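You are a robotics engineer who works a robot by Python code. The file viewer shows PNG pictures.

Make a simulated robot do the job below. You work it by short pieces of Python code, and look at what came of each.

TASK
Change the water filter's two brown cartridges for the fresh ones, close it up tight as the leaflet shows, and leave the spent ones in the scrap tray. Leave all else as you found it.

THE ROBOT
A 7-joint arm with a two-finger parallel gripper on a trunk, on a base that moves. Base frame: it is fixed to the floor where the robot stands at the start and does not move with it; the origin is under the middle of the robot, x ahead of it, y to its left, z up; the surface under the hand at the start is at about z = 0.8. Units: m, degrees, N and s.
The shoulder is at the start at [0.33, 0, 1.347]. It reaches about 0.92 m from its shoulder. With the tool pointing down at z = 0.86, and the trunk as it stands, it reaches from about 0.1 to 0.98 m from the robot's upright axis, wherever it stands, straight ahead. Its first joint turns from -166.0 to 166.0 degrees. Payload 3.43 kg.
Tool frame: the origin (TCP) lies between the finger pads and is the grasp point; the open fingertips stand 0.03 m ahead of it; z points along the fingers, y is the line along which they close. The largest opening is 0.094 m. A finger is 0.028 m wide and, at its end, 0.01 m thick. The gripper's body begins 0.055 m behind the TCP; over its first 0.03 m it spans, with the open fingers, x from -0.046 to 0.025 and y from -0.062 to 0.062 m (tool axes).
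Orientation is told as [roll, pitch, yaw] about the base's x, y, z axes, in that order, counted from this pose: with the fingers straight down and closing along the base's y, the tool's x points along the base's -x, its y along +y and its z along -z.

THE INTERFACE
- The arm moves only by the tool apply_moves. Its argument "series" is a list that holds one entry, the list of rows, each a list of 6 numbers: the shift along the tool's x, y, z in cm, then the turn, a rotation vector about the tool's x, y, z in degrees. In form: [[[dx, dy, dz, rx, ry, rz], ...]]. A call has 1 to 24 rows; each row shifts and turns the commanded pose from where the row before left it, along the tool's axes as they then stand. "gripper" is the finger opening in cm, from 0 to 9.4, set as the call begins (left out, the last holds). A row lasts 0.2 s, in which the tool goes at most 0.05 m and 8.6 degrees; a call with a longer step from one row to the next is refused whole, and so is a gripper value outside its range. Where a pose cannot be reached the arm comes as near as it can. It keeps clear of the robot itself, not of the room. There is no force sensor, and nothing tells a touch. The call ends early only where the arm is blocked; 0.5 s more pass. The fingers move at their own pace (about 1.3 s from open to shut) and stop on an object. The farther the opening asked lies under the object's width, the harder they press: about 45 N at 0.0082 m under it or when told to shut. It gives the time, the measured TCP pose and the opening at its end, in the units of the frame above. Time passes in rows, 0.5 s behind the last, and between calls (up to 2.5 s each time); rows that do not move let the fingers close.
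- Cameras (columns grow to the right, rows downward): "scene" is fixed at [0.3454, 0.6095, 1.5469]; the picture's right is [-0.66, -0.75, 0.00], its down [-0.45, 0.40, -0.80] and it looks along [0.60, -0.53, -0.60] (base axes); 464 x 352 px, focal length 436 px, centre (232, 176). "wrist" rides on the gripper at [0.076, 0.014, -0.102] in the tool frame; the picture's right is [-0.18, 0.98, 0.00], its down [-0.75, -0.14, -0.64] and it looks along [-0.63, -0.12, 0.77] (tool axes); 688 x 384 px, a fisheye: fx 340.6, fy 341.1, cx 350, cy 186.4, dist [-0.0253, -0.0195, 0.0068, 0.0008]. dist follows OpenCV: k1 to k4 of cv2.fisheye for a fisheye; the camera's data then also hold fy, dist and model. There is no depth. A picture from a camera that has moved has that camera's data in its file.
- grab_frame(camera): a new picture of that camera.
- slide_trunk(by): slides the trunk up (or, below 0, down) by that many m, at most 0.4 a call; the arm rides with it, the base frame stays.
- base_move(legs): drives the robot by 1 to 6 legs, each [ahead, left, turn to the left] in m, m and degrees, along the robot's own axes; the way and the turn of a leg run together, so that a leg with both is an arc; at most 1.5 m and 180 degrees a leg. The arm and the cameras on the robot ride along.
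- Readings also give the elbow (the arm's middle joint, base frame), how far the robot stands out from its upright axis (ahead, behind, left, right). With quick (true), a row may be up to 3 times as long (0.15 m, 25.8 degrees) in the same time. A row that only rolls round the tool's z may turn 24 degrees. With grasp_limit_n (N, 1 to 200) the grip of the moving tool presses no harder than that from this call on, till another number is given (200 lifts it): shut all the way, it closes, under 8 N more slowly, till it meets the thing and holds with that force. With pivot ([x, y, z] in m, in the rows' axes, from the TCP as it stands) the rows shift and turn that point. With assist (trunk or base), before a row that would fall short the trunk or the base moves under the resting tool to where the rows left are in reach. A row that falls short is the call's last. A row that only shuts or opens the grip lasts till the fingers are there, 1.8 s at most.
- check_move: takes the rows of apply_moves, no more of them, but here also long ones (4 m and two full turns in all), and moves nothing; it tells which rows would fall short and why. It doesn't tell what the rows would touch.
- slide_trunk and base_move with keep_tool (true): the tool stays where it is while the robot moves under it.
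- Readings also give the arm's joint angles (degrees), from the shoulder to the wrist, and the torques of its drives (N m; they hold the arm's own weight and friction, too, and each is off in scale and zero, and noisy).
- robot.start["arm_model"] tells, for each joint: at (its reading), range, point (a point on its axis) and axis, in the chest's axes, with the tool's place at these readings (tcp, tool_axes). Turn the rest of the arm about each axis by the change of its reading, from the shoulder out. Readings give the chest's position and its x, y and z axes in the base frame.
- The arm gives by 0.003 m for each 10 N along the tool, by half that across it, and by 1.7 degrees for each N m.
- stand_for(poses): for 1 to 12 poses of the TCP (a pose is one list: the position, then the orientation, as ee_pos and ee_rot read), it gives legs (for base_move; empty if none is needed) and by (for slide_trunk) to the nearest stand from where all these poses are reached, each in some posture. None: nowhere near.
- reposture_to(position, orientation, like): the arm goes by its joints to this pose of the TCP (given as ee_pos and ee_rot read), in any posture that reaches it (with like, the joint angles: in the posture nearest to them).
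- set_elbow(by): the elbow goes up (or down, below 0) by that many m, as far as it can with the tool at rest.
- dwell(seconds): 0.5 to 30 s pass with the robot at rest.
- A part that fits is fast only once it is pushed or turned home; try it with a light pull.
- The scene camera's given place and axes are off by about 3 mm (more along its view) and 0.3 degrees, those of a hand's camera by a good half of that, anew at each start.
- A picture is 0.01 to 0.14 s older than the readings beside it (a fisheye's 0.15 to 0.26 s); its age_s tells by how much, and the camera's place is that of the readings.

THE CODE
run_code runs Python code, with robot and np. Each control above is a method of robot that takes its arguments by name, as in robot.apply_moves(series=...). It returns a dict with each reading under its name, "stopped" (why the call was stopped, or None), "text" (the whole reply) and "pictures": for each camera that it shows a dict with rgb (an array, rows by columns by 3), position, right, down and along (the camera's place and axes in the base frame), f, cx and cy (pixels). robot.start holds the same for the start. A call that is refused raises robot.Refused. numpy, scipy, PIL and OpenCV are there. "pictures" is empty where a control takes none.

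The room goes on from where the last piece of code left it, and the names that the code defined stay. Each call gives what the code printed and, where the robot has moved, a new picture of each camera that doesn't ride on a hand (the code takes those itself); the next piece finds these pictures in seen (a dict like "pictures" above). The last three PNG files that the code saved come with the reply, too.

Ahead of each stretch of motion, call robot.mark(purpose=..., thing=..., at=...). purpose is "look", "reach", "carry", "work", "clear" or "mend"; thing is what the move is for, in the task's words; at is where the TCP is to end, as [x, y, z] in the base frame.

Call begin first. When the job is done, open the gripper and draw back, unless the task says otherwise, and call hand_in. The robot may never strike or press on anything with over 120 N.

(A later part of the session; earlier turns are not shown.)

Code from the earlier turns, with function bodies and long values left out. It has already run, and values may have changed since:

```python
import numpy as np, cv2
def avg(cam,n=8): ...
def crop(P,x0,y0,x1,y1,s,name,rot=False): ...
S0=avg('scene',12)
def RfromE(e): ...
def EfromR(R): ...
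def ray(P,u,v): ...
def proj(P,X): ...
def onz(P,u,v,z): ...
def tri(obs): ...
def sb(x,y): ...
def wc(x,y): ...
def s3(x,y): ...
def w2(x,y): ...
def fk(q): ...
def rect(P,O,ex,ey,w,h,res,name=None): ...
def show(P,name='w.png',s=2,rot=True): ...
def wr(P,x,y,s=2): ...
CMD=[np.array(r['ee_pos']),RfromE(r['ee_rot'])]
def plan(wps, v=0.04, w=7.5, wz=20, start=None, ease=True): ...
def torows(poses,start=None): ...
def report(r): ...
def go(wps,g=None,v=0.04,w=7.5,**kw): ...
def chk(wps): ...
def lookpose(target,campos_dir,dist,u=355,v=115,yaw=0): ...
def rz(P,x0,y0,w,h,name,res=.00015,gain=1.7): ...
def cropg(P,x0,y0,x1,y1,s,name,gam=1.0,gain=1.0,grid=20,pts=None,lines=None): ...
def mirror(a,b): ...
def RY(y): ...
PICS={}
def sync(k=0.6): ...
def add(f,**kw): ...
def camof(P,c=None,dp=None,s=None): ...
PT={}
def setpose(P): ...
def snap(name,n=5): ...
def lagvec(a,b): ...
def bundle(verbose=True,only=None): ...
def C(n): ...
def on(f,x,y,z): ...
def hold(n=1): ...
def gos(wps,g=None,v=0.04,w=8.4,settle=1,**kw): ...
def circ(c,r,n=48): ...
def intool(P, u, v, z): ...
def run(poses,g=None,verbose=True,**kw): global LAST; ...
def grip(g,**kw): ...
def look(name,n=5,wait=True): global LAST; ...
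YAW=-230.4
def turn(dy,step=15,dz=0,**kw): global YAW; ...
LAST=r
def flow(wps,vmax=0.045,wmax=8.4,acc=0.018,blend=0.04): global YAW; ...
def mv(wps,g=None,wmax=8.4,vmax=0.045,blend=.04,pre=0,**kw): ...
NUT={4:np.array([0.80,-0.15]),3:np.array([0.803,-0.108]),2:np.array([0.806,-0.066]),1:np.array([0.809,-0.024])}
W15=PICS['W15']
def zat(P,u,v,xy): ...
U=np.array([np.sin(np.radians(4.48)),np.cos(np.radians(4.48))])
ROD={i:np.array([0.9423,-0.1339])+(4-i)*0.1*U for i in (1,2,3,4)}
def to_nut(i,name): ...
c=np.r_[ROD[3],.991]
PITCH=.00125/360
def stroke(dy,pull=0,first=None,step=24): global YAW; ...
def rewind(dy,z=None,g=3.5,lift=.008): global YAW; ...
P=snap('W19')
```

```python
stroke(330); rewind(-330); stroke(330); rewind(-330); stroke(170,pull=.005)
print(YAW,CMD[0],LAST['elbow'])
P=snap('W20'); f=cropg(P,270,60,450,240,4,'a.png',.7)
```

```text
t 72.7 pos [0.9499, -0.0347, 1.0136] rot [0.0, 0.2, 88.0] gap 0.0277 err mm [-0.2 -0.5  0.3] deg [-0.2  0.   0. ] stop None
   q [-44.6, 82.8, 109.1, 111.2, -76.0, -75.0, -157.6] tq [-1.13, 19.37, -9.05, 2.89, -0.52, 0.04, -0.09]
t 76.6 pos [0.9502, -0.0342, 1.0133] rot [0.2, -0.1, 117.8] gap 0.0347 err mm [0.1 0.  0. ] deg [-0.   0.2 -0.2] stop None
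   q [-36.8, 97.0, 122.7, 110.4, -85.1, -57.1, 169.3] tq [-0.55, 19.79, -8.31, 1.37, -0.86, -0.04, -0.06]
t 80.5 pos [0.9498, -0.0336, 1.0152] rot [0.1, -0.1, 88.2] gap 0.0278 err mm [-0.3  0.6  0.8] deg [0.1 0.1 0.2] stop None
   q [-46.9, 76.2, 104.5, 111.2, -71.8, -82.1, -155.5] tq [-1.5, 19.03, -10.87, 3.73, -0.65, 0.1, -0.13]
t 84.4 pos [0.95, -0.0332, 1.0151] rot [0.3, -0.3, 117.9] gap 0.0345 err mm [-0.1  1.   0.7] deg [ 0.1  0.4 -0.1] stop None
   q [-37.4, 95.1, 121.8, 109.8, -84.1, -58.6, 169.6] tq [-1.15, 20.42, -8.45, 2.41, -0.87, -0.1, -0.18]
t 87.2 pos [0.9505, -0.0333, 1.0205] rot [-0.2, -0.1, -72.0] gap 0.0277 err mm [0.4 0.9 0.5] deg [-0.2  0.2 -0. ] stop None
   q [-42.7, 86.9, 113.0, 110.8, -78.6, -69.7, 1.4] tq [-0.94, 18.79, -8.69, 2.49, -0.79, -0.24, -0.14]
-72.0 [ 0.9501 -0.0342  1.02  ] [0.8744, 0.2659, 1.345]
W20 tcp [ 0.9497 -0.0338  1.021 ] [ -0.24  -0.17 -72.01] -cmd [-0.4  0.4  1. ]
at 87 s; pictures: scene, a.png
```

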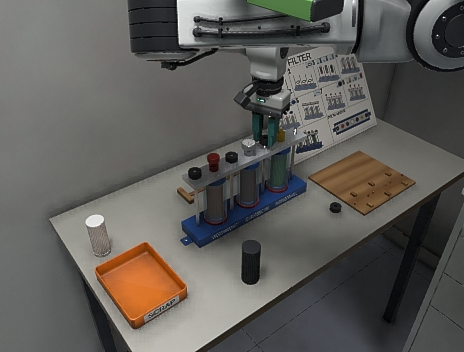

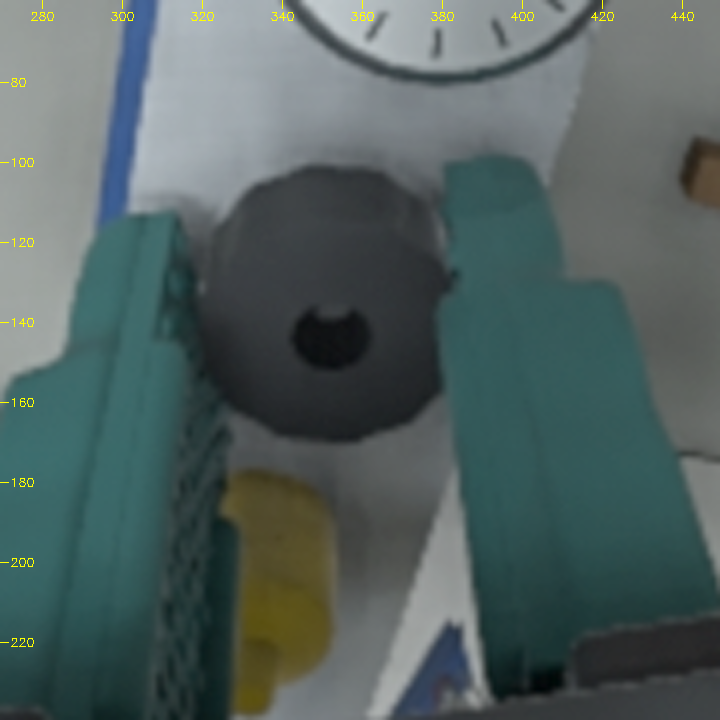

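```python
def put_nut(i,name,z=0.8375):
    p=CMD[0].copy(); s=NUT[i]
    robot.mark(purpose='carry',thing=name,at=[*s,z])
    mv([(p+[0,0,.032],None,.015),([0.85,p[1]*.4+s[1]*.6,1.045],(YAW-94.5)/2),([*s,0.94],-94.5),([*s,0.86],None),([*s,z],None,.012)])
    robot.mark(purpose='clear',thing=name,at=[*s,0.87])
    grip(4.0)
def to_nut(i,name,y0):
    p=CMD[0].copy()
    robot.mark(purpose='reach',thing=name,at=[*ROD[i],1.011])
    mv([([p[0],p[1],0.94],None),([0.85,(p[1]+ROD[i][1])/2,1.068],(YAW+y0)/2-8),([*ROD[i],1.072],y0),([*ROD[i],1.011],None,.02)],wmax=22,blend=.035)
put_nut(3,'second nut from the right')
P=snap('W21'); f=cropg(P,270,20,450,200,4,'b.png',.7)
to_nut(2,'third nut from the right',-224)
P=look('W22'); c=np.r_[ROD[2],.991]
f=cropg(P,270,60,450,240,5,'a.png',.7,lines=[proj(C('W22'),circ(c,.0146)),proj(C('W22'),circ(c,.0035))])
```

```text
t 89.9 pos [0.8025, -0.107, 0.8372] rot [-0.4, 0.1, -94.5] gap 0.0277 err mm [-0.5  1.  -0.3] deg [0.1 0.4 0. ] stop None
   q [-26.7, 68.0, 131.2, 109.9, -51.5, -63.5, -6.5] tq [-0.77, 15.98, -7.11, 5.65, -0.73, -0.09, -0.1]
   rows 11 elbow [0.8912, 0.1644, 1.2114] chest z 1.3738
t 90.6 pos [0.8028, -0.1069, 0.837] rot [-0.4, 0.1, -94.5] gap 0.0398 err mm [-0.2  1.1 -0.5] deg [0.1 0.4 0. ] stop None
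   q [-26.7, 68.0, 131.2, 109.9, -51.6, -63.5, -6.4] tq [-0.41, 15.98, -6.4, 5.89, -0.84, -0.09, -0.07]
W21 tcp [ 0.8028 -0.1066  0.8378] [ -0.29   0.02 -94.38] -cmd [-0.2  1.4  0.3]
t 94.5 pos [0.959, 0.0658, 1.0118] rot [-0.2, -0.2, 136.1] gap 0.0398 err mm [1.1 0.3 0.8] deg [0.3 0.  0.1] stop None
   q [-60.8, 79.3, 106.7, 110.7, -73.7, -78.7, 170.8] tq [-0.7, 17.94, -9.04, 4.05, -0.74, -0.02, -0.17]
   rows 13 elbow [0.7922, 0.3397, 1.2926] chest z 1.3717
W22 tcp [0.9588 0.065  1.0112] [ -0.08  -0.24 136.25] -cmd [ 0.8 -0.5  0.2]
at 95 s; pictures: scene, b.png, a.png
```

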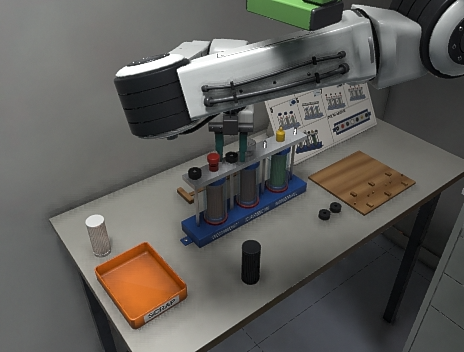

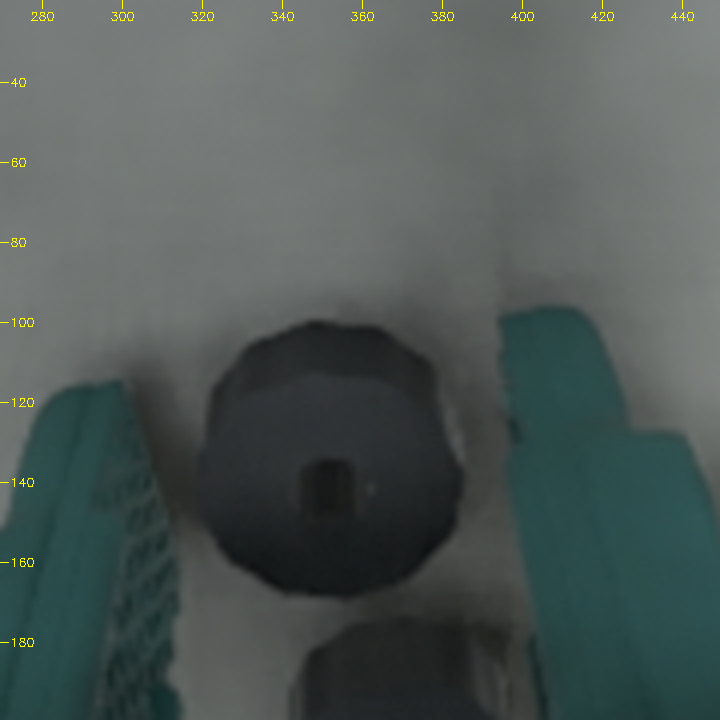

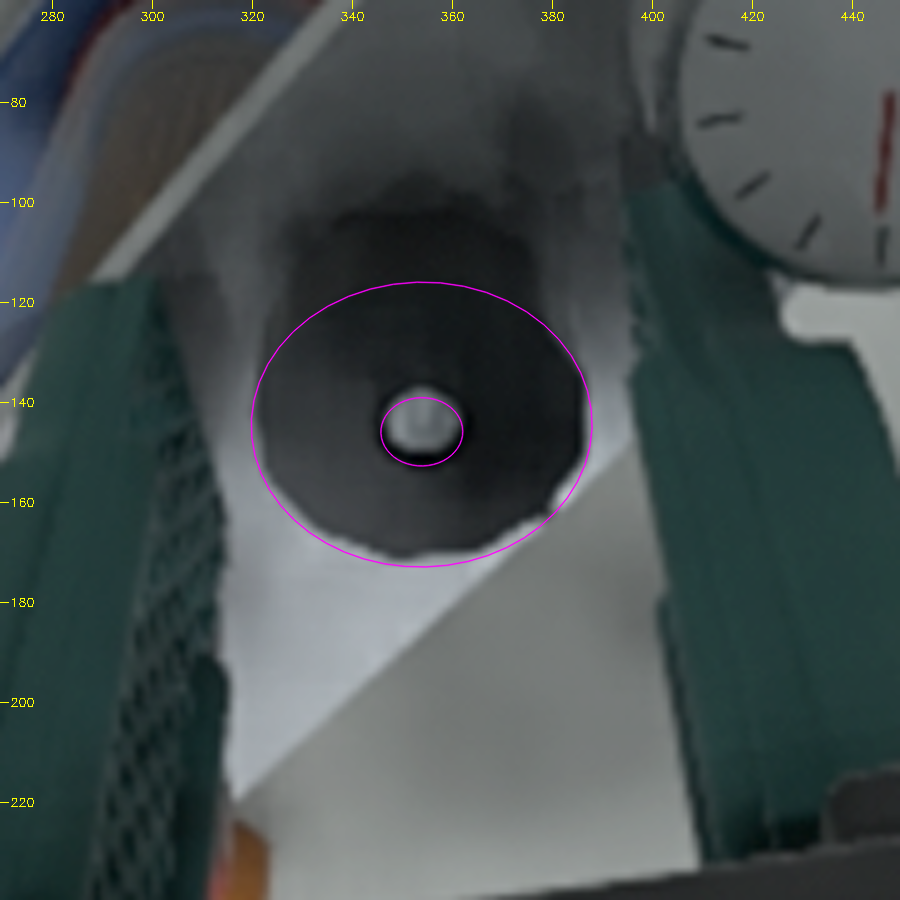

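```python
robot.mark(purpose='work',thing='third nut from the right',at=CMD[0].tolist())
def unscrew():
    for k in range(3):
        r=stroke(330,first=10 if k==0 else None); print('   elbow',r['elbow'])
        if r['stopped']: return
        r=rewind(-330)
        if r['stopped']: return
    stroke(170,pull=.005); print(YAW,CMD[0],LAST['elbow'])
unscrew()
P=snap('W23'); f=cropg(P,270,20,450,240,4,'a.png',.7)
```

```text
t 99.0 pos [0.9579, 0.0644, 1.0124] rot [-0.1, 0.2, 106.4] gap 0.0275 err mm [-0.  -1.1  0.3] deg [-0.2 -0.2  0.4] stop None
   q [-66.7, 56.6, 90.1, 112.2, -58.7, -101.8, -148.6] tq [-2.27, 15.55, -7.52, 4.25, -0.7, -0.76, -0.18]
   elbow [0.7382, 0.3081, 1.1667]
t 102.8 pos [0.9584, 0.0647, 1.0119] rot [0.2, -0.2, 136.2] gap 0.0351 err mm [ 0.5 -0.8 -0.2] deg [-0.   0.3  0.2] stop None
   q [-58.9, 83.9, 110.5, 110.3, -77.0, -73.2, 169.6] tq [-1.23, 18.86, -8.69, 3.7, -0.76, 0.02, -0.13]
t 106.7 pos [0.9579, 0.0647, 1.0125] rot [0.1, -0.1, 106.3] gap 0.0271 err mm [-0.  -0.8 -0.8] deg [0.1 0.1 0.3] stop None
   q [-66.6, 55.5, 88.9, 112.4, -57.9, -103.3, -147.9] tq [-0.71, 16.81, -9.57, 5.22, -0.81, -0.14, -0.08]
   elbow [0.7386, 0.3052, 1.1638]
t 110.9 pos [0.9586, 0.0653, 1.0145] rot [0.0, -0.1, 136.0] gap 0.0352 err mm [ 0.7 -0.2  1.2] deg [0.1 0.1 0. ] stop None
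   q [-58.9, 84.9, 110.7, 110.9, -77.5, -72.7, 169.3] tq [-0.73, 19.38, -9.65, 2.65, -1.01, -0.07, -0.09]
t 114.8 pos [0.9583, 0.0656, 1.0142] rot [0.1, -0.2, 106.0] gap 0.0272 err mm [ 0.4  0.1 -0.2] deg [0.2 0.2 0. ] stop None
   q [-66.6, 54.5, 87.9, 112.6, -57.2, -104.7, -147.0] tq [-0.85, 15.72, -8.16, 4.88, -0.52, -0.16, -0.08]
   elbow [0.7369, 0.3014, 1.1556]
t 118.6 pos [0.9582, 0.0651, 1.0145] rot [-0.2, -0.4, 135.7] gap 0.035 err mm [ 0.3 -0.4  0.1] deg [ 0.4  0.1 -0.3] stop None
   q [-58.9, 83.8, 110.4, 110.5, -76.4, -73.7, 169.4] tq [-1.08, 19.46, -9.25, 3.4, -0.9, 0.03, -0.05]
t 121.3 pos [0.9577, 0.0663, 1.0219] rot [-0.2, -0.1, -53.6] gap 0.0274 err mm [-0.2  0.8  1.9] deg [-0.2  0.1  0.4] stop None
   q [-65.1, 65.4, 95.0, 112.1, -65.5, -94.7, 6.5] tq [-0.88, 16.48, -8.86, 4.74, -0.93, 0.04, 0.0]
-54.0 [0.9579 0.0655 1.02  ] [0.7545, 0.3289, 1.2155]
W23 tcp [0.9584 0.0665 1.0214] [ -0.16  -0.16 -53.43] -cmd [0.5 1.  1.4]
at 121 s; pictures: scene, a.png
```

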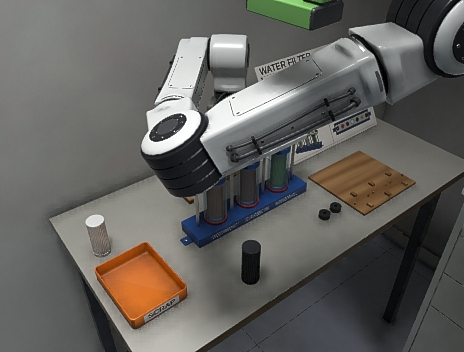

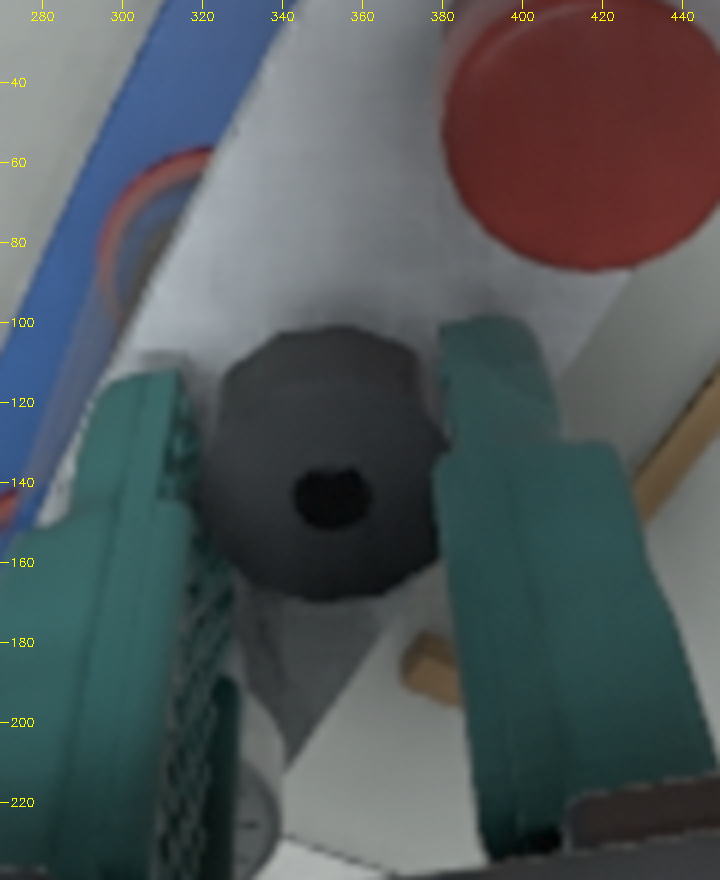

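```python
def elbow(by):
    global LAST
    r=robot.set_elbow(by=by); LAST=r; report(r); print('   elbow',r['elbow'],r['chest position'][2])
robot.mark(purpose='carry',thing='third nut from the right',at=[*NUT[2],0.8375])
elbow(0.15)
put_nut(2,'third nut from the right')
P=snap('W24'); f=cropg(P,270,20,450,200,4,'b.png',.7)
for y0 in (-200,-205,-210,-215): chk([([*ROD[1],1.07],RY(-150)),([*ROD[1],1.011],RY(y0))])
```

```text
t 122.5 pos [0.9576, 0.0649, 1.0214] rot [-0.2, 0.1, -53.8] gap 0.0274 err mm [-0.3 -0.6  1.4] deg [-0.   0.2  0.2] stop None
   q [-60.0, 82.6, 108.2, 111.2, -76.4, -76.1, -0.3] tq [-1.39, 18.0, -9.24, 2.7, -1.03, -0.05, -0.02]
   elbow [0.7961, 0.3387, 1.3122] 1.374
t 125.4 pos [0.8064, -0.0658, 0.8388] rot [0.0, 0.0, -94.6] gap 0.0274 err mm [0.4 0.2 1.3] deg [ 0.   0.  -0.1] stop None
   q [-42.7, 63.5, 129.4, 114.1, -47.4, -70.5, 5.7] tq [-0.6, 14.66, -6.74, 6.66, -0.94, -0.15, -0.1]
   rows 12 elbow [0.8374, 0.2383, 1.1775] chest z 1.3648
t 126.1 pos [0.8056, -0.0667, 0.8399] rot [0.0, 0.0, -94.6] gap 0.0403 err mm [-0.4 -0.7  2.4] deg [ 0.   0.  -0.1] stop None
   q [-42.7, 63.6, 129.3, 114.2, -47.5, -70.6, 5.7] tq [-0.67, 14.8, -6.25, 6.15, -0.84, -0.06, -0.09]
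W24 tcp [ 0.8057 -0.0654  0.8405] [ -0.11   0.05 -94.32] -cmd [-0.3  0.6  3. ]
every row is in reach
every row is in reach
every row is in reach
would fall short: row 2 (row 2: the arm would meet the robot's body; short by 0.005 m and 6.0 degrees; another posture of the arm reaches the last pose; with assist the robot looks for a place from which the rows are in reach)
at 126 s; pictures: scene, b.png
```

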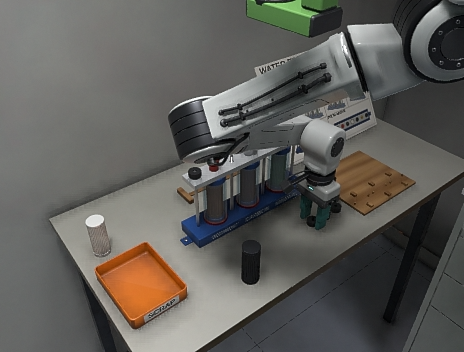

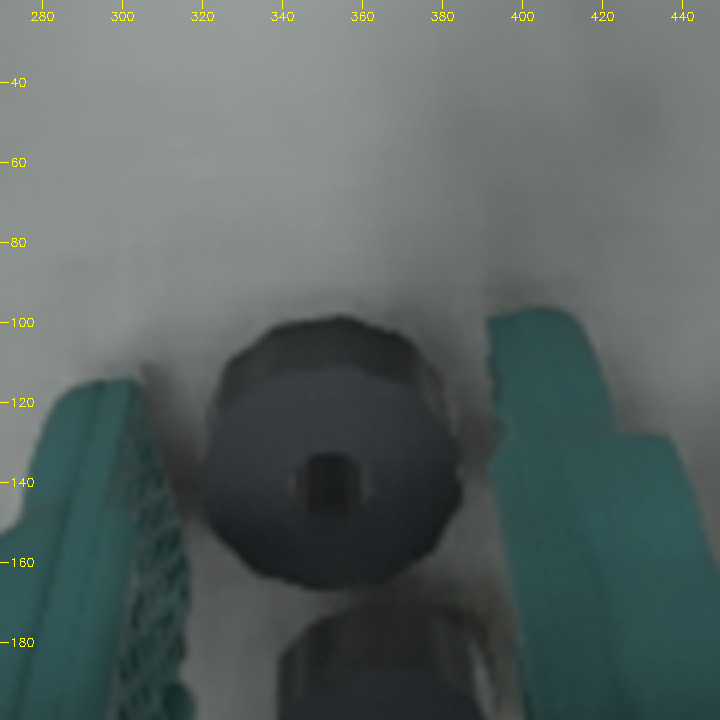

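```python
p=CMD[0].copy()
robot.mark(purpose='reach',thing='left-hand nut',at=[*ROD[1],1.011])
mv([([p[0],p[1],0.94],None),([0.85,0.04,1.068],-150),([*ROD[1],1.06],-203)],wmax=22,blend=.035)
mv([([*ROD[1],1.0105],None,.02)],g=3.6)
P=look('W25'); c=np.r_[ROD[1],.991]
f=cropg(P,270,60,450,240,5,'a.png',.7,lines=[proj(C('W25'),circ(c,.0146)),proj(C('W25'),circ(c,.0035))]); show(P)
```

```text
t 129.6 pos [0.9667, 0.1648, 1.0612] rot [0.0, -0.2, 157.0] gap 0.0403 err mm [ 1.  -0.4  1.2] deg [ 0.1  0.2 -0. ] stop None
   q [-73.5, 82.5, 99.5, 108.8, -79.8, -83.6, 166.5] tq [-0.78, 18.24, -9.27, 2.71, -0.89, 0.05, -0.09]
   rows 12 elbow [0.7193, 0.3777, 1.3113] chest z 1.3647
t 130.8 pos [0.9665, 0.1649, 1.0116] rot [0.0, -0.2, 157.0] gap 0.0361 err mm [ 0.8 -0.3  1.1] deg [ 0.1  0.2 -0. ] stop None
   q [-73.3, 78.3, 103.6, 106.1, -74.7, -80.6, 167.5] tq [-0.35, 19.48, -9.72, 3.39, -1.04, -0.11, -0.07]
   rows 3 elbow [0.7205, 0.3741, 1.2811] chest z 1.3647
W25 tcp [0.9653 0.1636 1.012 ] [ -0.06  -0.23 157.21] -cmd [-0.4 -1.6  1.5]
at 131 s; pictures: scene, a.png, w.png
```

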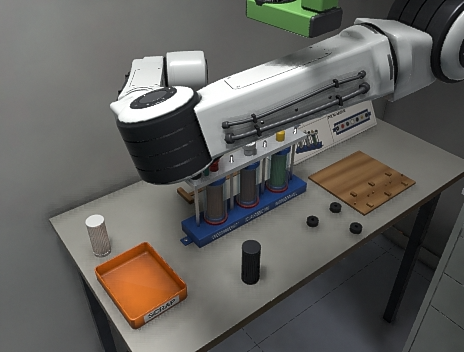

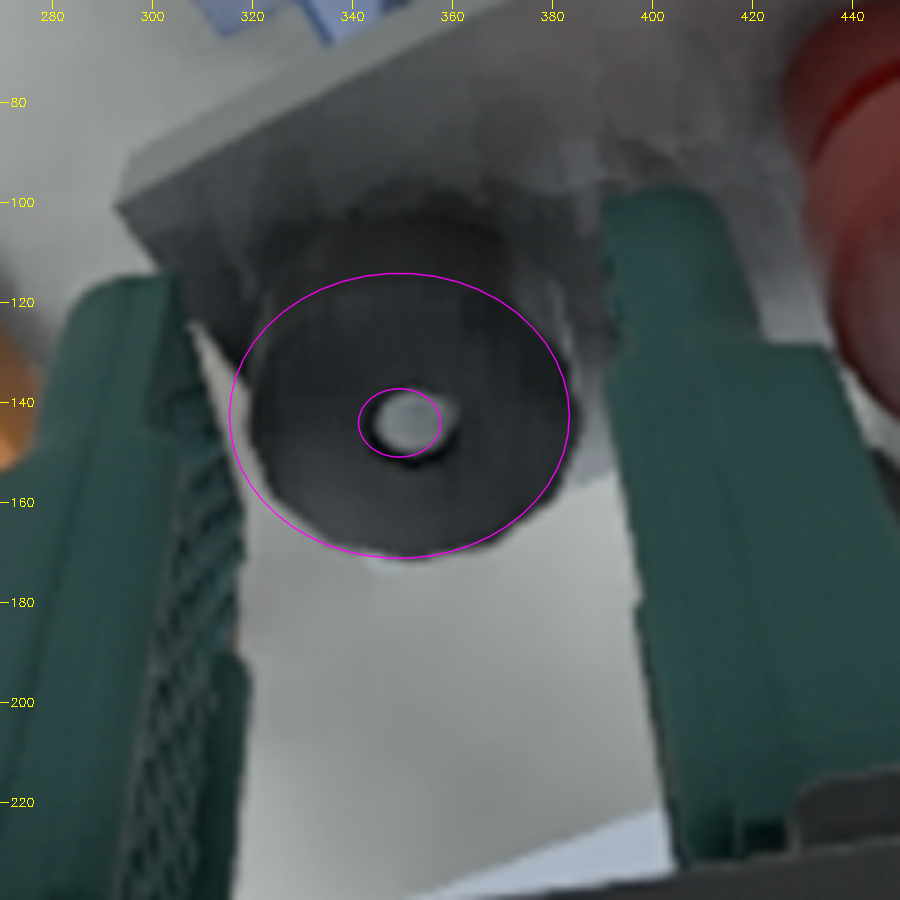

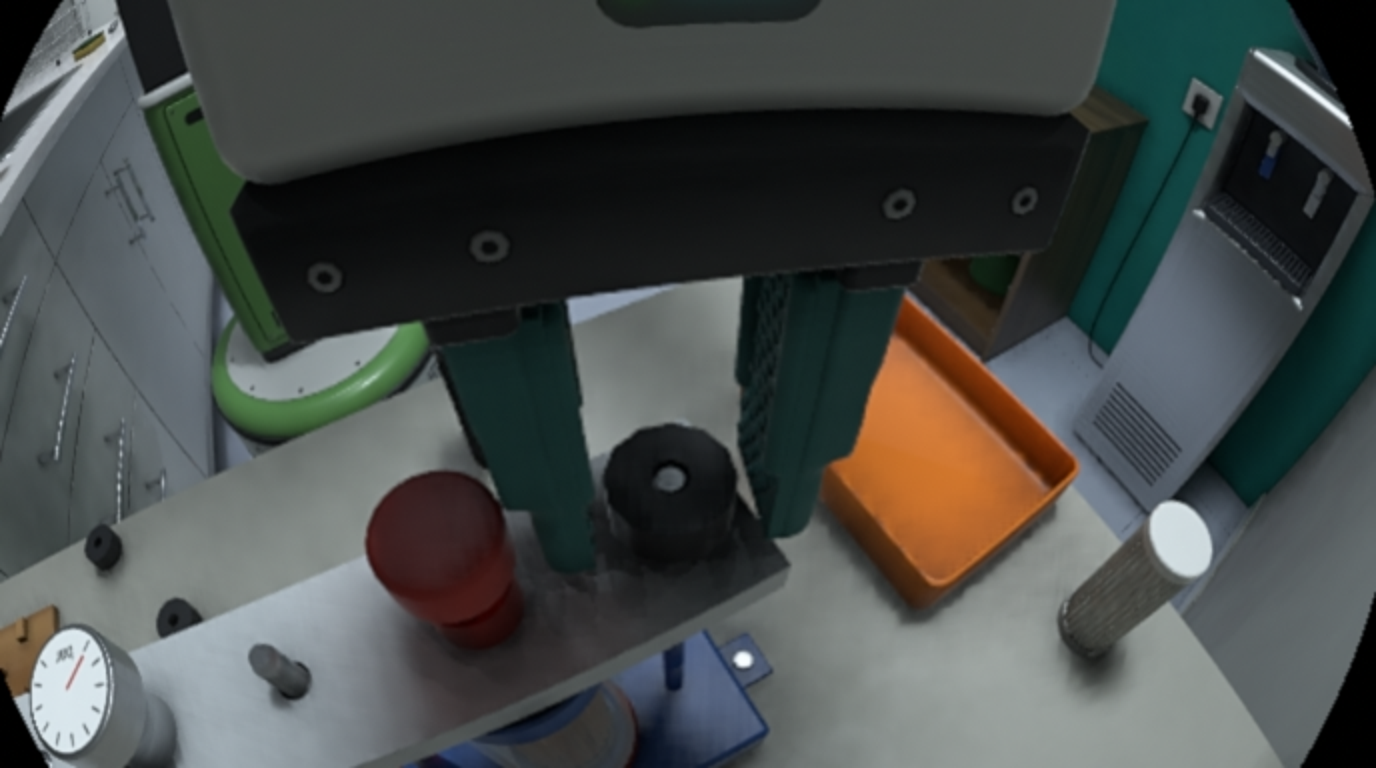

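```python
S1=avg('scene',8); S1['name']='S1'; PICS['S1']=S1
fs=cropg(S1,290,180,400,255,10,'a.png',.8)
fw=cropg(PICS['W25'],570,40,688,140,9,'b.png',.7)
W24=PICS['W24']; show(W24)
for u,v in [(313,220),(335,206),(355,226.5)]: print(onz(camof(S1),u,v,.812))
```

```text
[ 0.8052 -0.0681  0.812 ]
[ 0.8014 -0.1509  0.812 ]
[ 0.7221 -0.1255  0.812 ]
at 131 s; pictures: a.png, b.png, w.png
```

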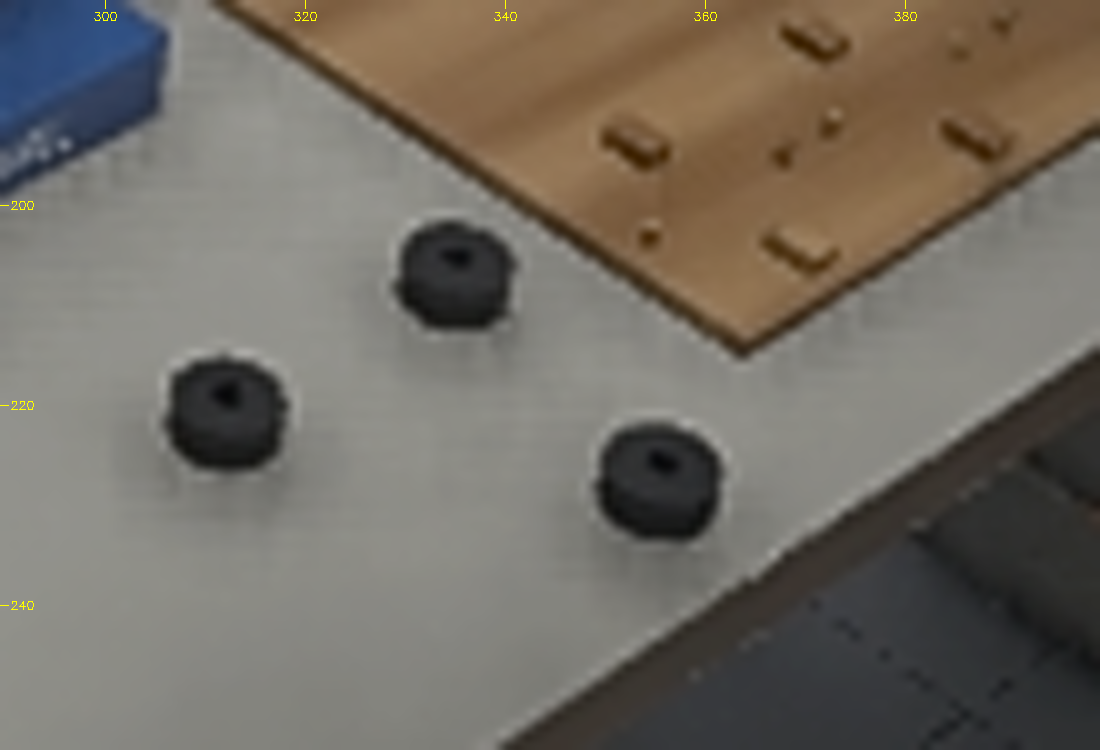

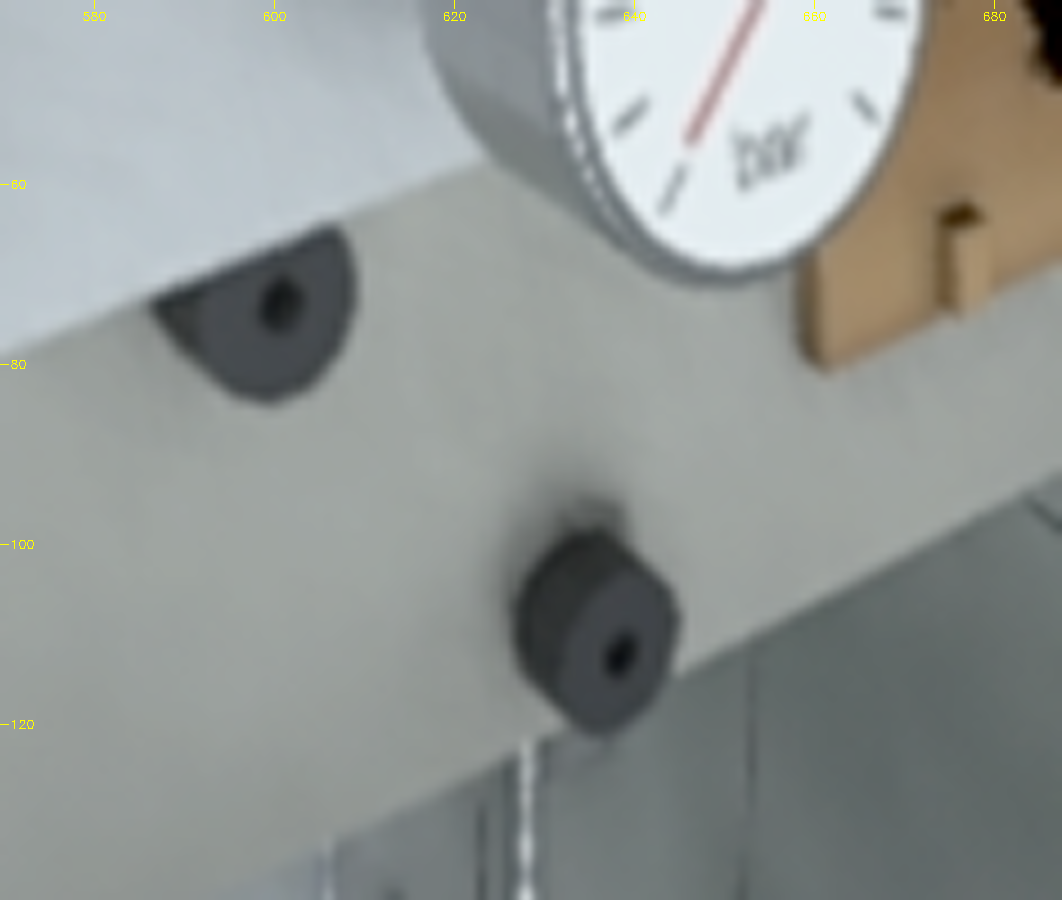

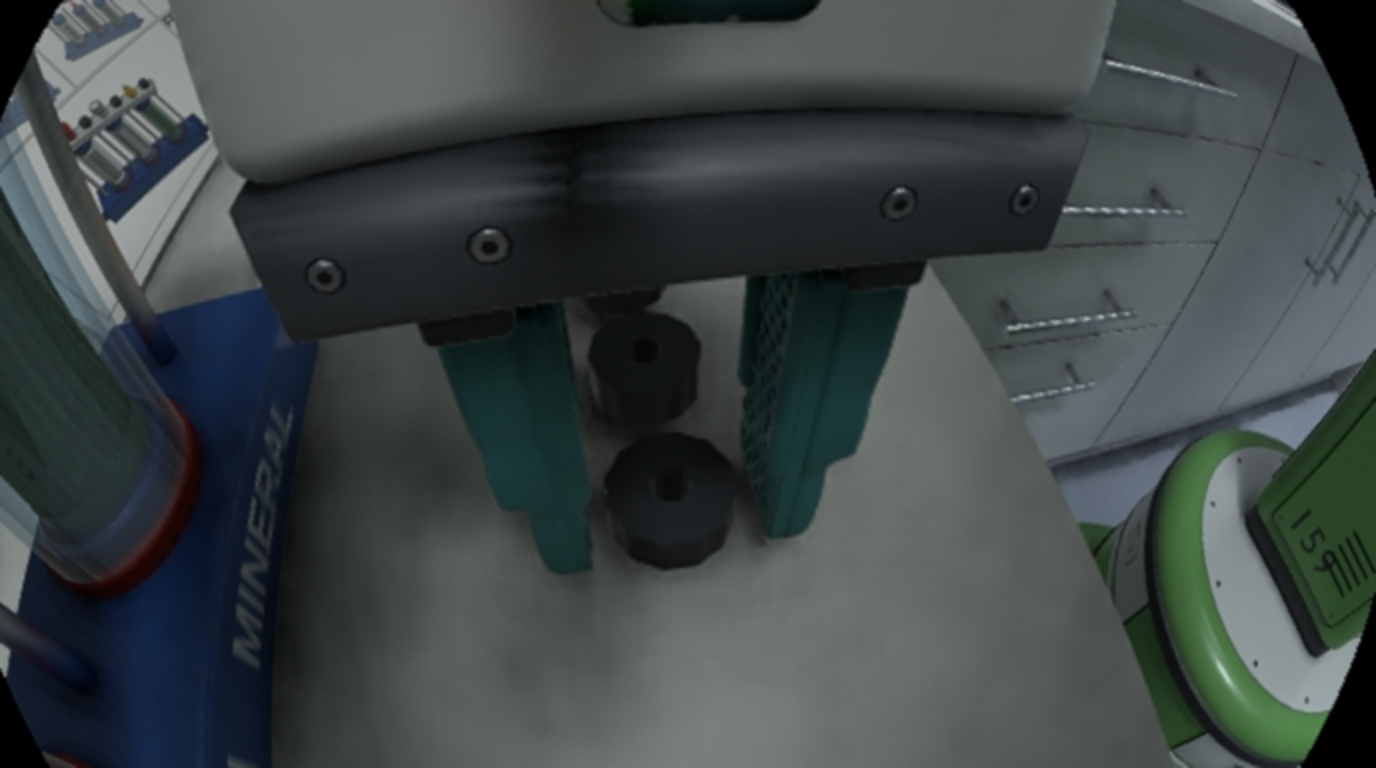

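```python
print(on(fw,620,655,.8175),on(fs,662,461,.8175),on(fs,227,395,.8175),on(fw,281,302,.8175),on(fs,457,257,.8175))
robot.mark(purpose='work',thing='left-hand nut',at=CMD[0].tolist())
grip(0)
S2=avg('scene',8); S2['name']='S2'; PICS['S2']=S2
fs2=cropg(S2,290,180,400,255,10,'a.png',.8)
```

```text
[ 0.721  -0.1242  0.8175] [ 0.7198 -0.1238  0.8175] [ 0.8052 -0.0643  0.8175] [ 0.8067 -0.0657  0.8175] [ 0.7993 -0.148   0.8175]
t 132.3 pos [0.9668, 0.1649, 1.0116] rot [0.0, -0.2, 157.0] gap 0.0273 err mm [ 1.1 -0.3  1.1] deg [ 0.1  0.2 -0. ] stop None
   q [-73.3, 78.3, 103.6, 106.0, -74.8, -80.6, 167.5] tq [-1.09, 19.33, -9.59, 3.37, -0.78, 0.03, -0.12]
at 132 s; pictures: scene, a.png
```

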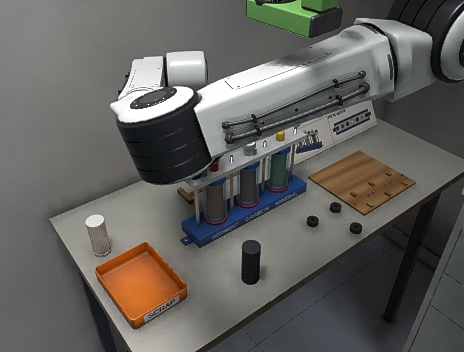

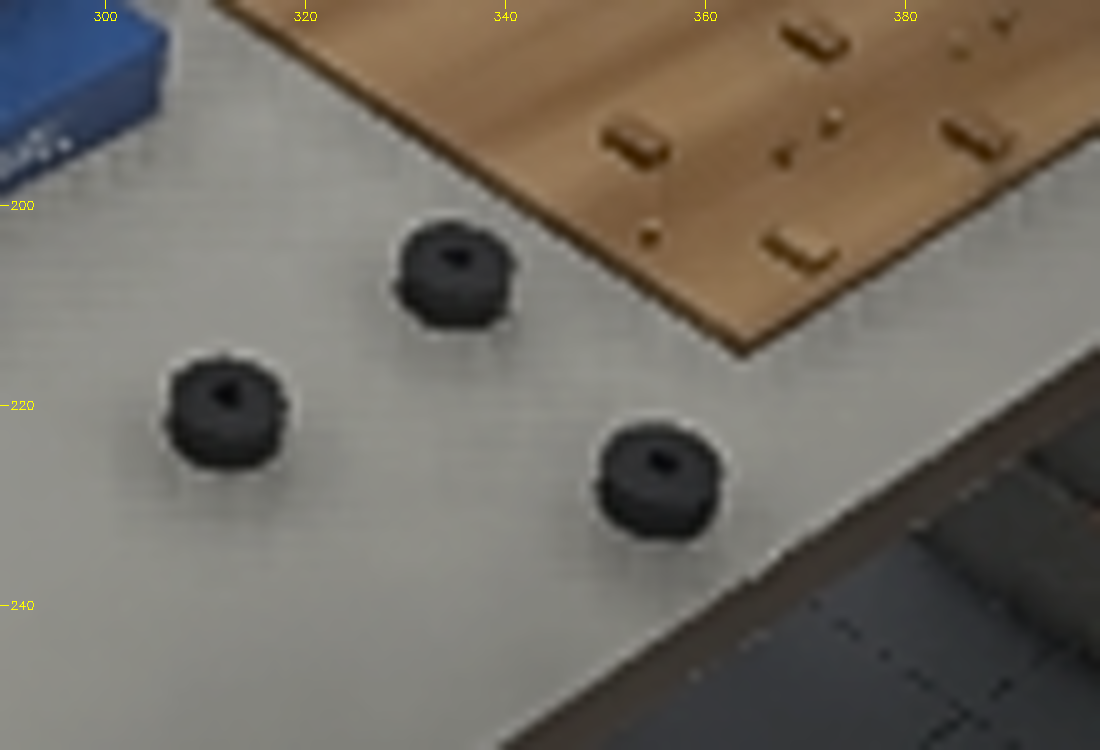

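```python
NUT[3]=np.array([0.721,-0.1245])
def unscrew():
    for k in range(3):
        r=stroke(330,first=10 if k==0 else None); print('   elbow',r['elbow'])
        if r['stopped']: return
        r=rewind(-330)
        if r['stopped']: return
    stroke(170,pull=.005); print(YAW,CMD[0],LAST['elbow'])
unscrew()
P=snap('W26'); f=cropg(P,270,20,450,240,4,'a.png',.7)
```

```text
t 135.9 pos [0.9659, 0.1655, 1.0123] rot [-0.1, 0.1, 127.1] gap 0.0272 err mm [0.2 0.3 0.7] deg [-0.  -0.1  0.1] stop None
   q [-77.2, 57.0, 86.1, 107.7, -59.0, -102.6, -152.9] tq [-1.8, 17.7, -9.0, 4.79, -0.92, -1.04, -0.03]
   elbow [0.6895, 0.3361, 1.1606]
t 140.0 pos [0.9663, 0.1649, 1.0135] rot [-0.1, 0.1, 157.1] gap 0.0351 err mm [ 0.6 -0.3  1.9] deg [ 0.1 -0.1  0.1] stop None
   q [-72.0, 82.3, 106.9, 106.1, -77.5, -76.2, 166.2] tq [-0.66, 19.49, -9.42, 2.94, -0.95, -0.02, -0.11]
t 144.0 pos [0.966, 0.1645, 1.0146] rot [0.1, 0.0, 127.2] gap 0.027 err mm [ 0.3 -0.7  1.8] deg [-0.1  0.1  0.2] stop None
   q [-77.1, 55.3, 84.3, 107.9, -57.8, -104.6, -152.1] tq [-0.96, 18.15, -8.86, 4.79, -0.8, -0.22, -0.06]
   elbow [0.6849, 0.33, 1.1559]
t 147.9 pos [0.965, 0.1658, 1.0144] rot [-0.1, -0.3, 157.0] gap 0.035 err mm [-0.7  0.6  1.6] deg [ 0.2  0.2 -0. ] stop None
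   q [-71.9, 82.9, 107.2, 106.2, -78.0, -76.0, 166.0] tq [-1.1, 19.61, -9.34, 3.19, -1.04, -0.01, -0.07]
t 151.8 pos [0.9651, 0.1652, 1.0163] rot [0.1, -0.1, 127.2] gap 0.0273 err mm [-0.6  0.   2.4] deg [0.  0.1 0.2] stop None
   q [-77.2, 53.5, 82.8, 108.1, -56.1, -106.3, -150.8] tq [-1.9, 16.96, -9.25, 5.65, -0.71, 0.0, -0.09]
   elbow [0.6817, 0.3245, 1.1476]
t 155.7 pos [0.9656, 0.1647, 1.0167] rot [0.0, -0.2, 157.0] gap 0.0352 err mm [-0.1 -0.5  2.8] deg [ 0.1  0.2 -0. ] stop None
   q [-72.1, 82.2, 106.5, 106.1, -77.6, -76.7, 166.4] tq [-0.87, 19.53, -9.51, 3.0, -0.85, 0.01, -0.09]
t 158.4 pos [0.966, 0.1655, 1.0231] rot [0.0, 0.1, -32.5] gap 0.0271 err mm [0.3 0.3 3.6] deg [0.1 0.1 0.5] stop None
   q [-76.0, 66.0, 91.8, 107.5, -66.5, -95.6, 1.7] tq [-1.35, 18.89, -8.97, 3.85, -0.75, -0.46, -0.03]
-33.0 [0.9657 0.1652 1.0195] [0.6989, 0.3598, 1.2107]
W26 tcp [0.9673 0.1657 1.0226] [  0.15   0.09 -32.29] -cmd [1.5 0.5 3.1]
at 158 s; pictures: scene, a.png
```

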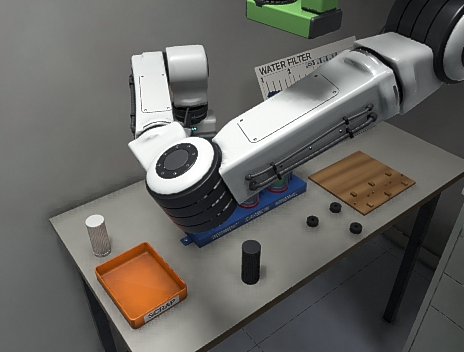

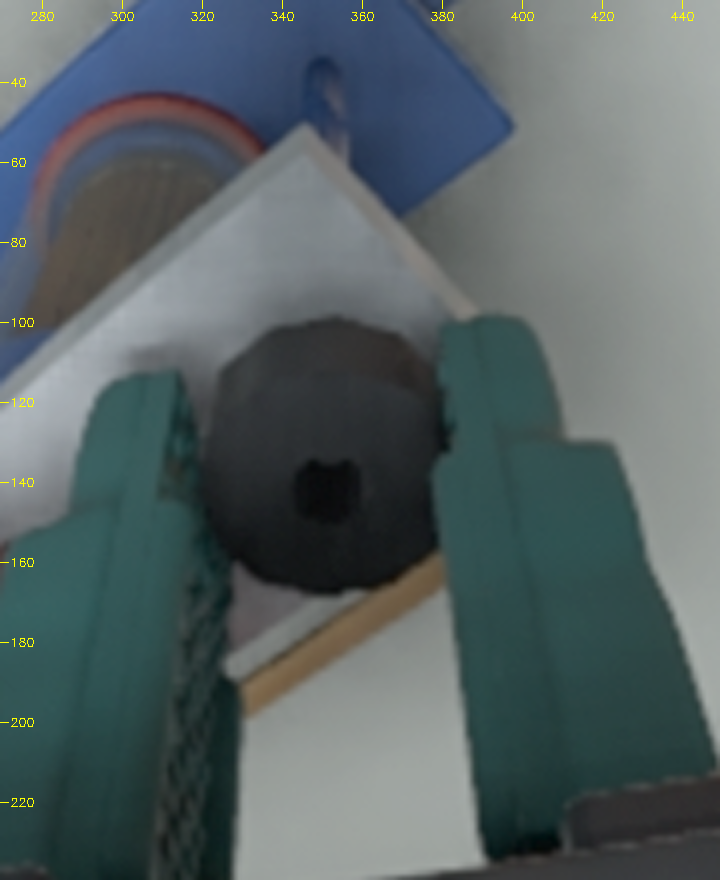

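```python
CMD[0]=CMD[0]+[0.0002,0,0.0028]
robot.mark(purpose='carry',thing='left-hand nut',at=[*NUT[1],0.8375])
elbow(0.17)
p=CMD[0].copy(); s=NUT[1]
mv([(p+[0,0,.032],None,.015),([0.86,0.07,1.05],-70),([*s,0.96],-94.5),([*s,0.86],None),([*s,.8375],None,.012)])
robot.mark(purpose='clear',thing='left-hand nut',at=[*s,0.87])
grip(4.0)
P=snap('W27'); f=cropg(P,270,20,450,200,4,'b.png',.7); show(P)
```

```text
t 159.4 pos [0.9659, 0.1648, 1.0223] rot [0.0, 0.2, -32.8] gap 0.0271 err mm [-0.  -0.4 -0. ] deg [0.1 0.2 0.2] stop None
   q [-72.3, 82.6, 105.6, 106.6, -78.1, -77.6, -4.0] tq [-1.72, 19.67, -9.84, 2.94, -0.9, -0.43, -0.07]
   elbow [0.7236, 0.3786, 1.3077] 1.3649
t 162.5 pos [0.8093, -0.025, 0.8375] rot [-0.2, 0.3, -94.2] gap 0.0271 err mm [ 0.3 -1.   0. ] deg [0.3 0.2 0.3] stop None
   q [-53.4, 63.8, 129.9, 117.1, -46.6, -72.0, 13.6] tq [-1.19, 14.15, -4.92, 5.75, -0.44, -0.07, -0.02]
   rows 14 elbow [0.796, 0.2817, 1.1691] chest z 1.3557
t 163.3 pos [0.809, -0.025, 0.8362] rot [-0.2, 0.0, -94.4] gap 0.04 err mm [ 0.  -1.  -1.3] deg [0.  0.2 0.1] stop None
   q [-53.5, 63.8, 130.0, 116.9, -46.5, -71.7, 13.8] tq [-0.77, 14.19, -6.14, 6.55, -0.9, -0.16, -0.08]
W27 tcp [ 0.8089 -0.0235  0.8365] [ -0.13  -0.   -94.12] -cmd [-0.1  0.5 -1. ]
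at 163 s; pictures: scene, b.png, w.png
```

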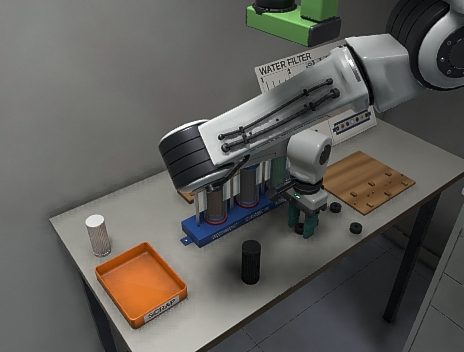

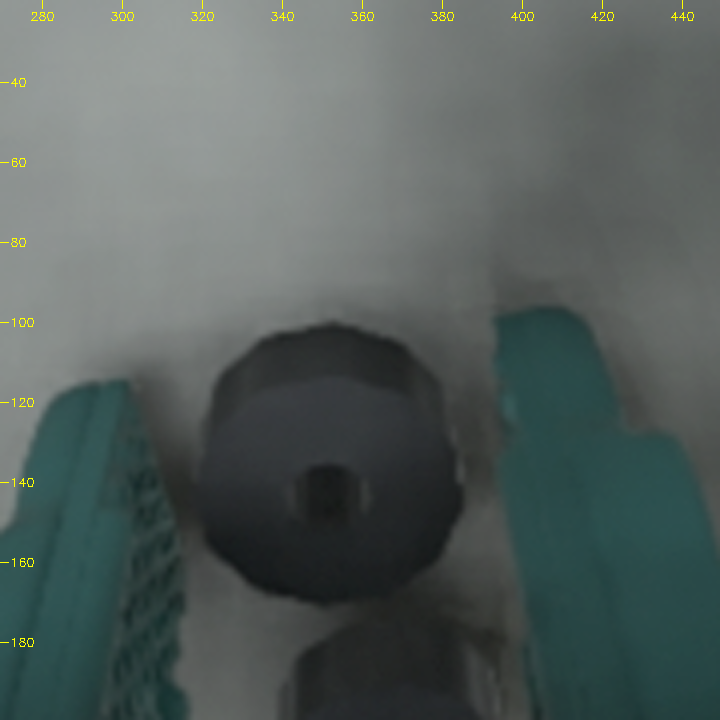

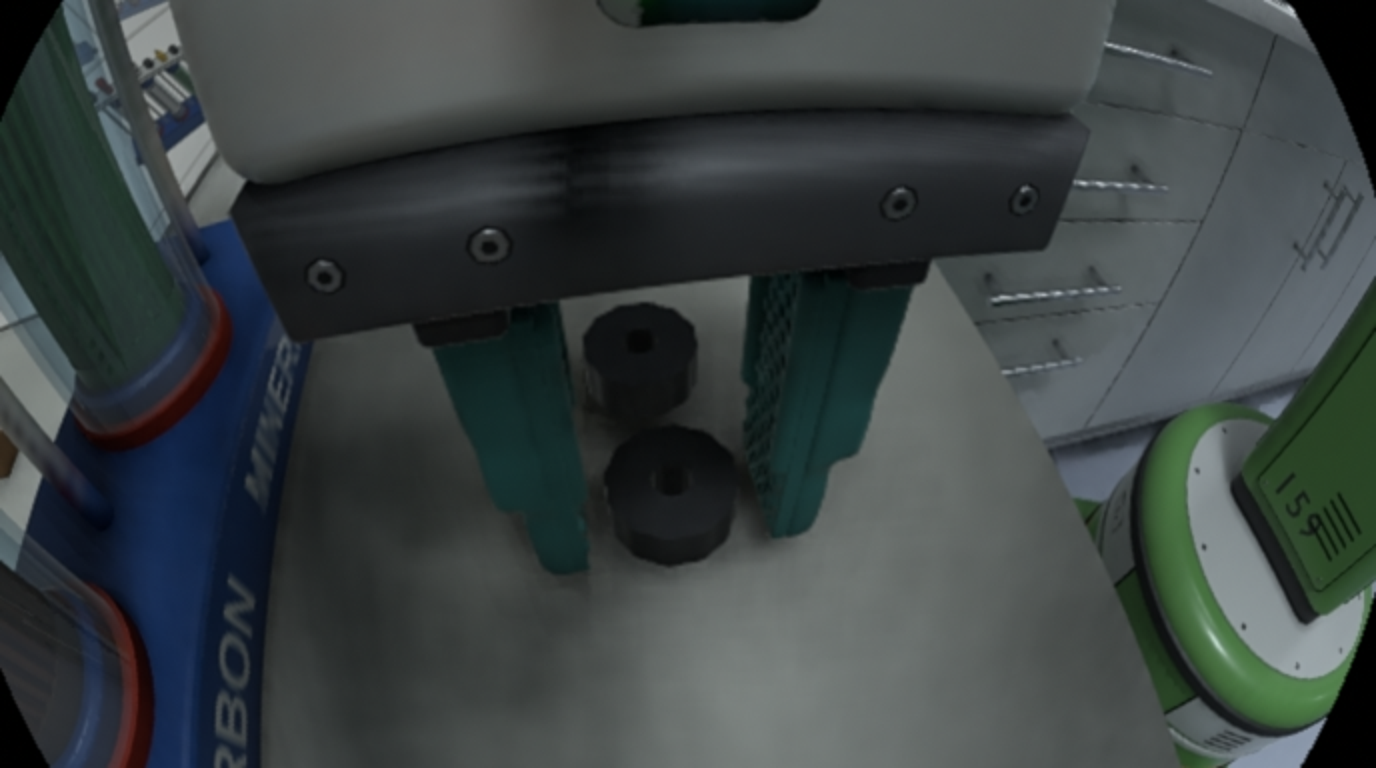

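```python
COL={1:(ROD[1]+ROD[2])/2,2:(ROD[2]+ROD[3])/2,3:(ROD[3]+ROD[4])/2}
def ov(P,items): 
    Q=camof(P); return [proj(Q,circ(np.r_[c,z],r)) for c,z,r in items]
it=[(COL[3],.828,.03),(COL[3],.833,.03)]
fA=cropg(PICS['W27'],550,130,688,330,6,'a.png',.55,lines=None)
fB=cropg(PICS['W24'],560,60,688,300,5,'b.png',.55,lines=None)
fC=cropg(S0,195,145,300,230,12,'c.png',.7,lines=None)
```

```text
at 163 s; pictures: a.png, b.png, c.png
```

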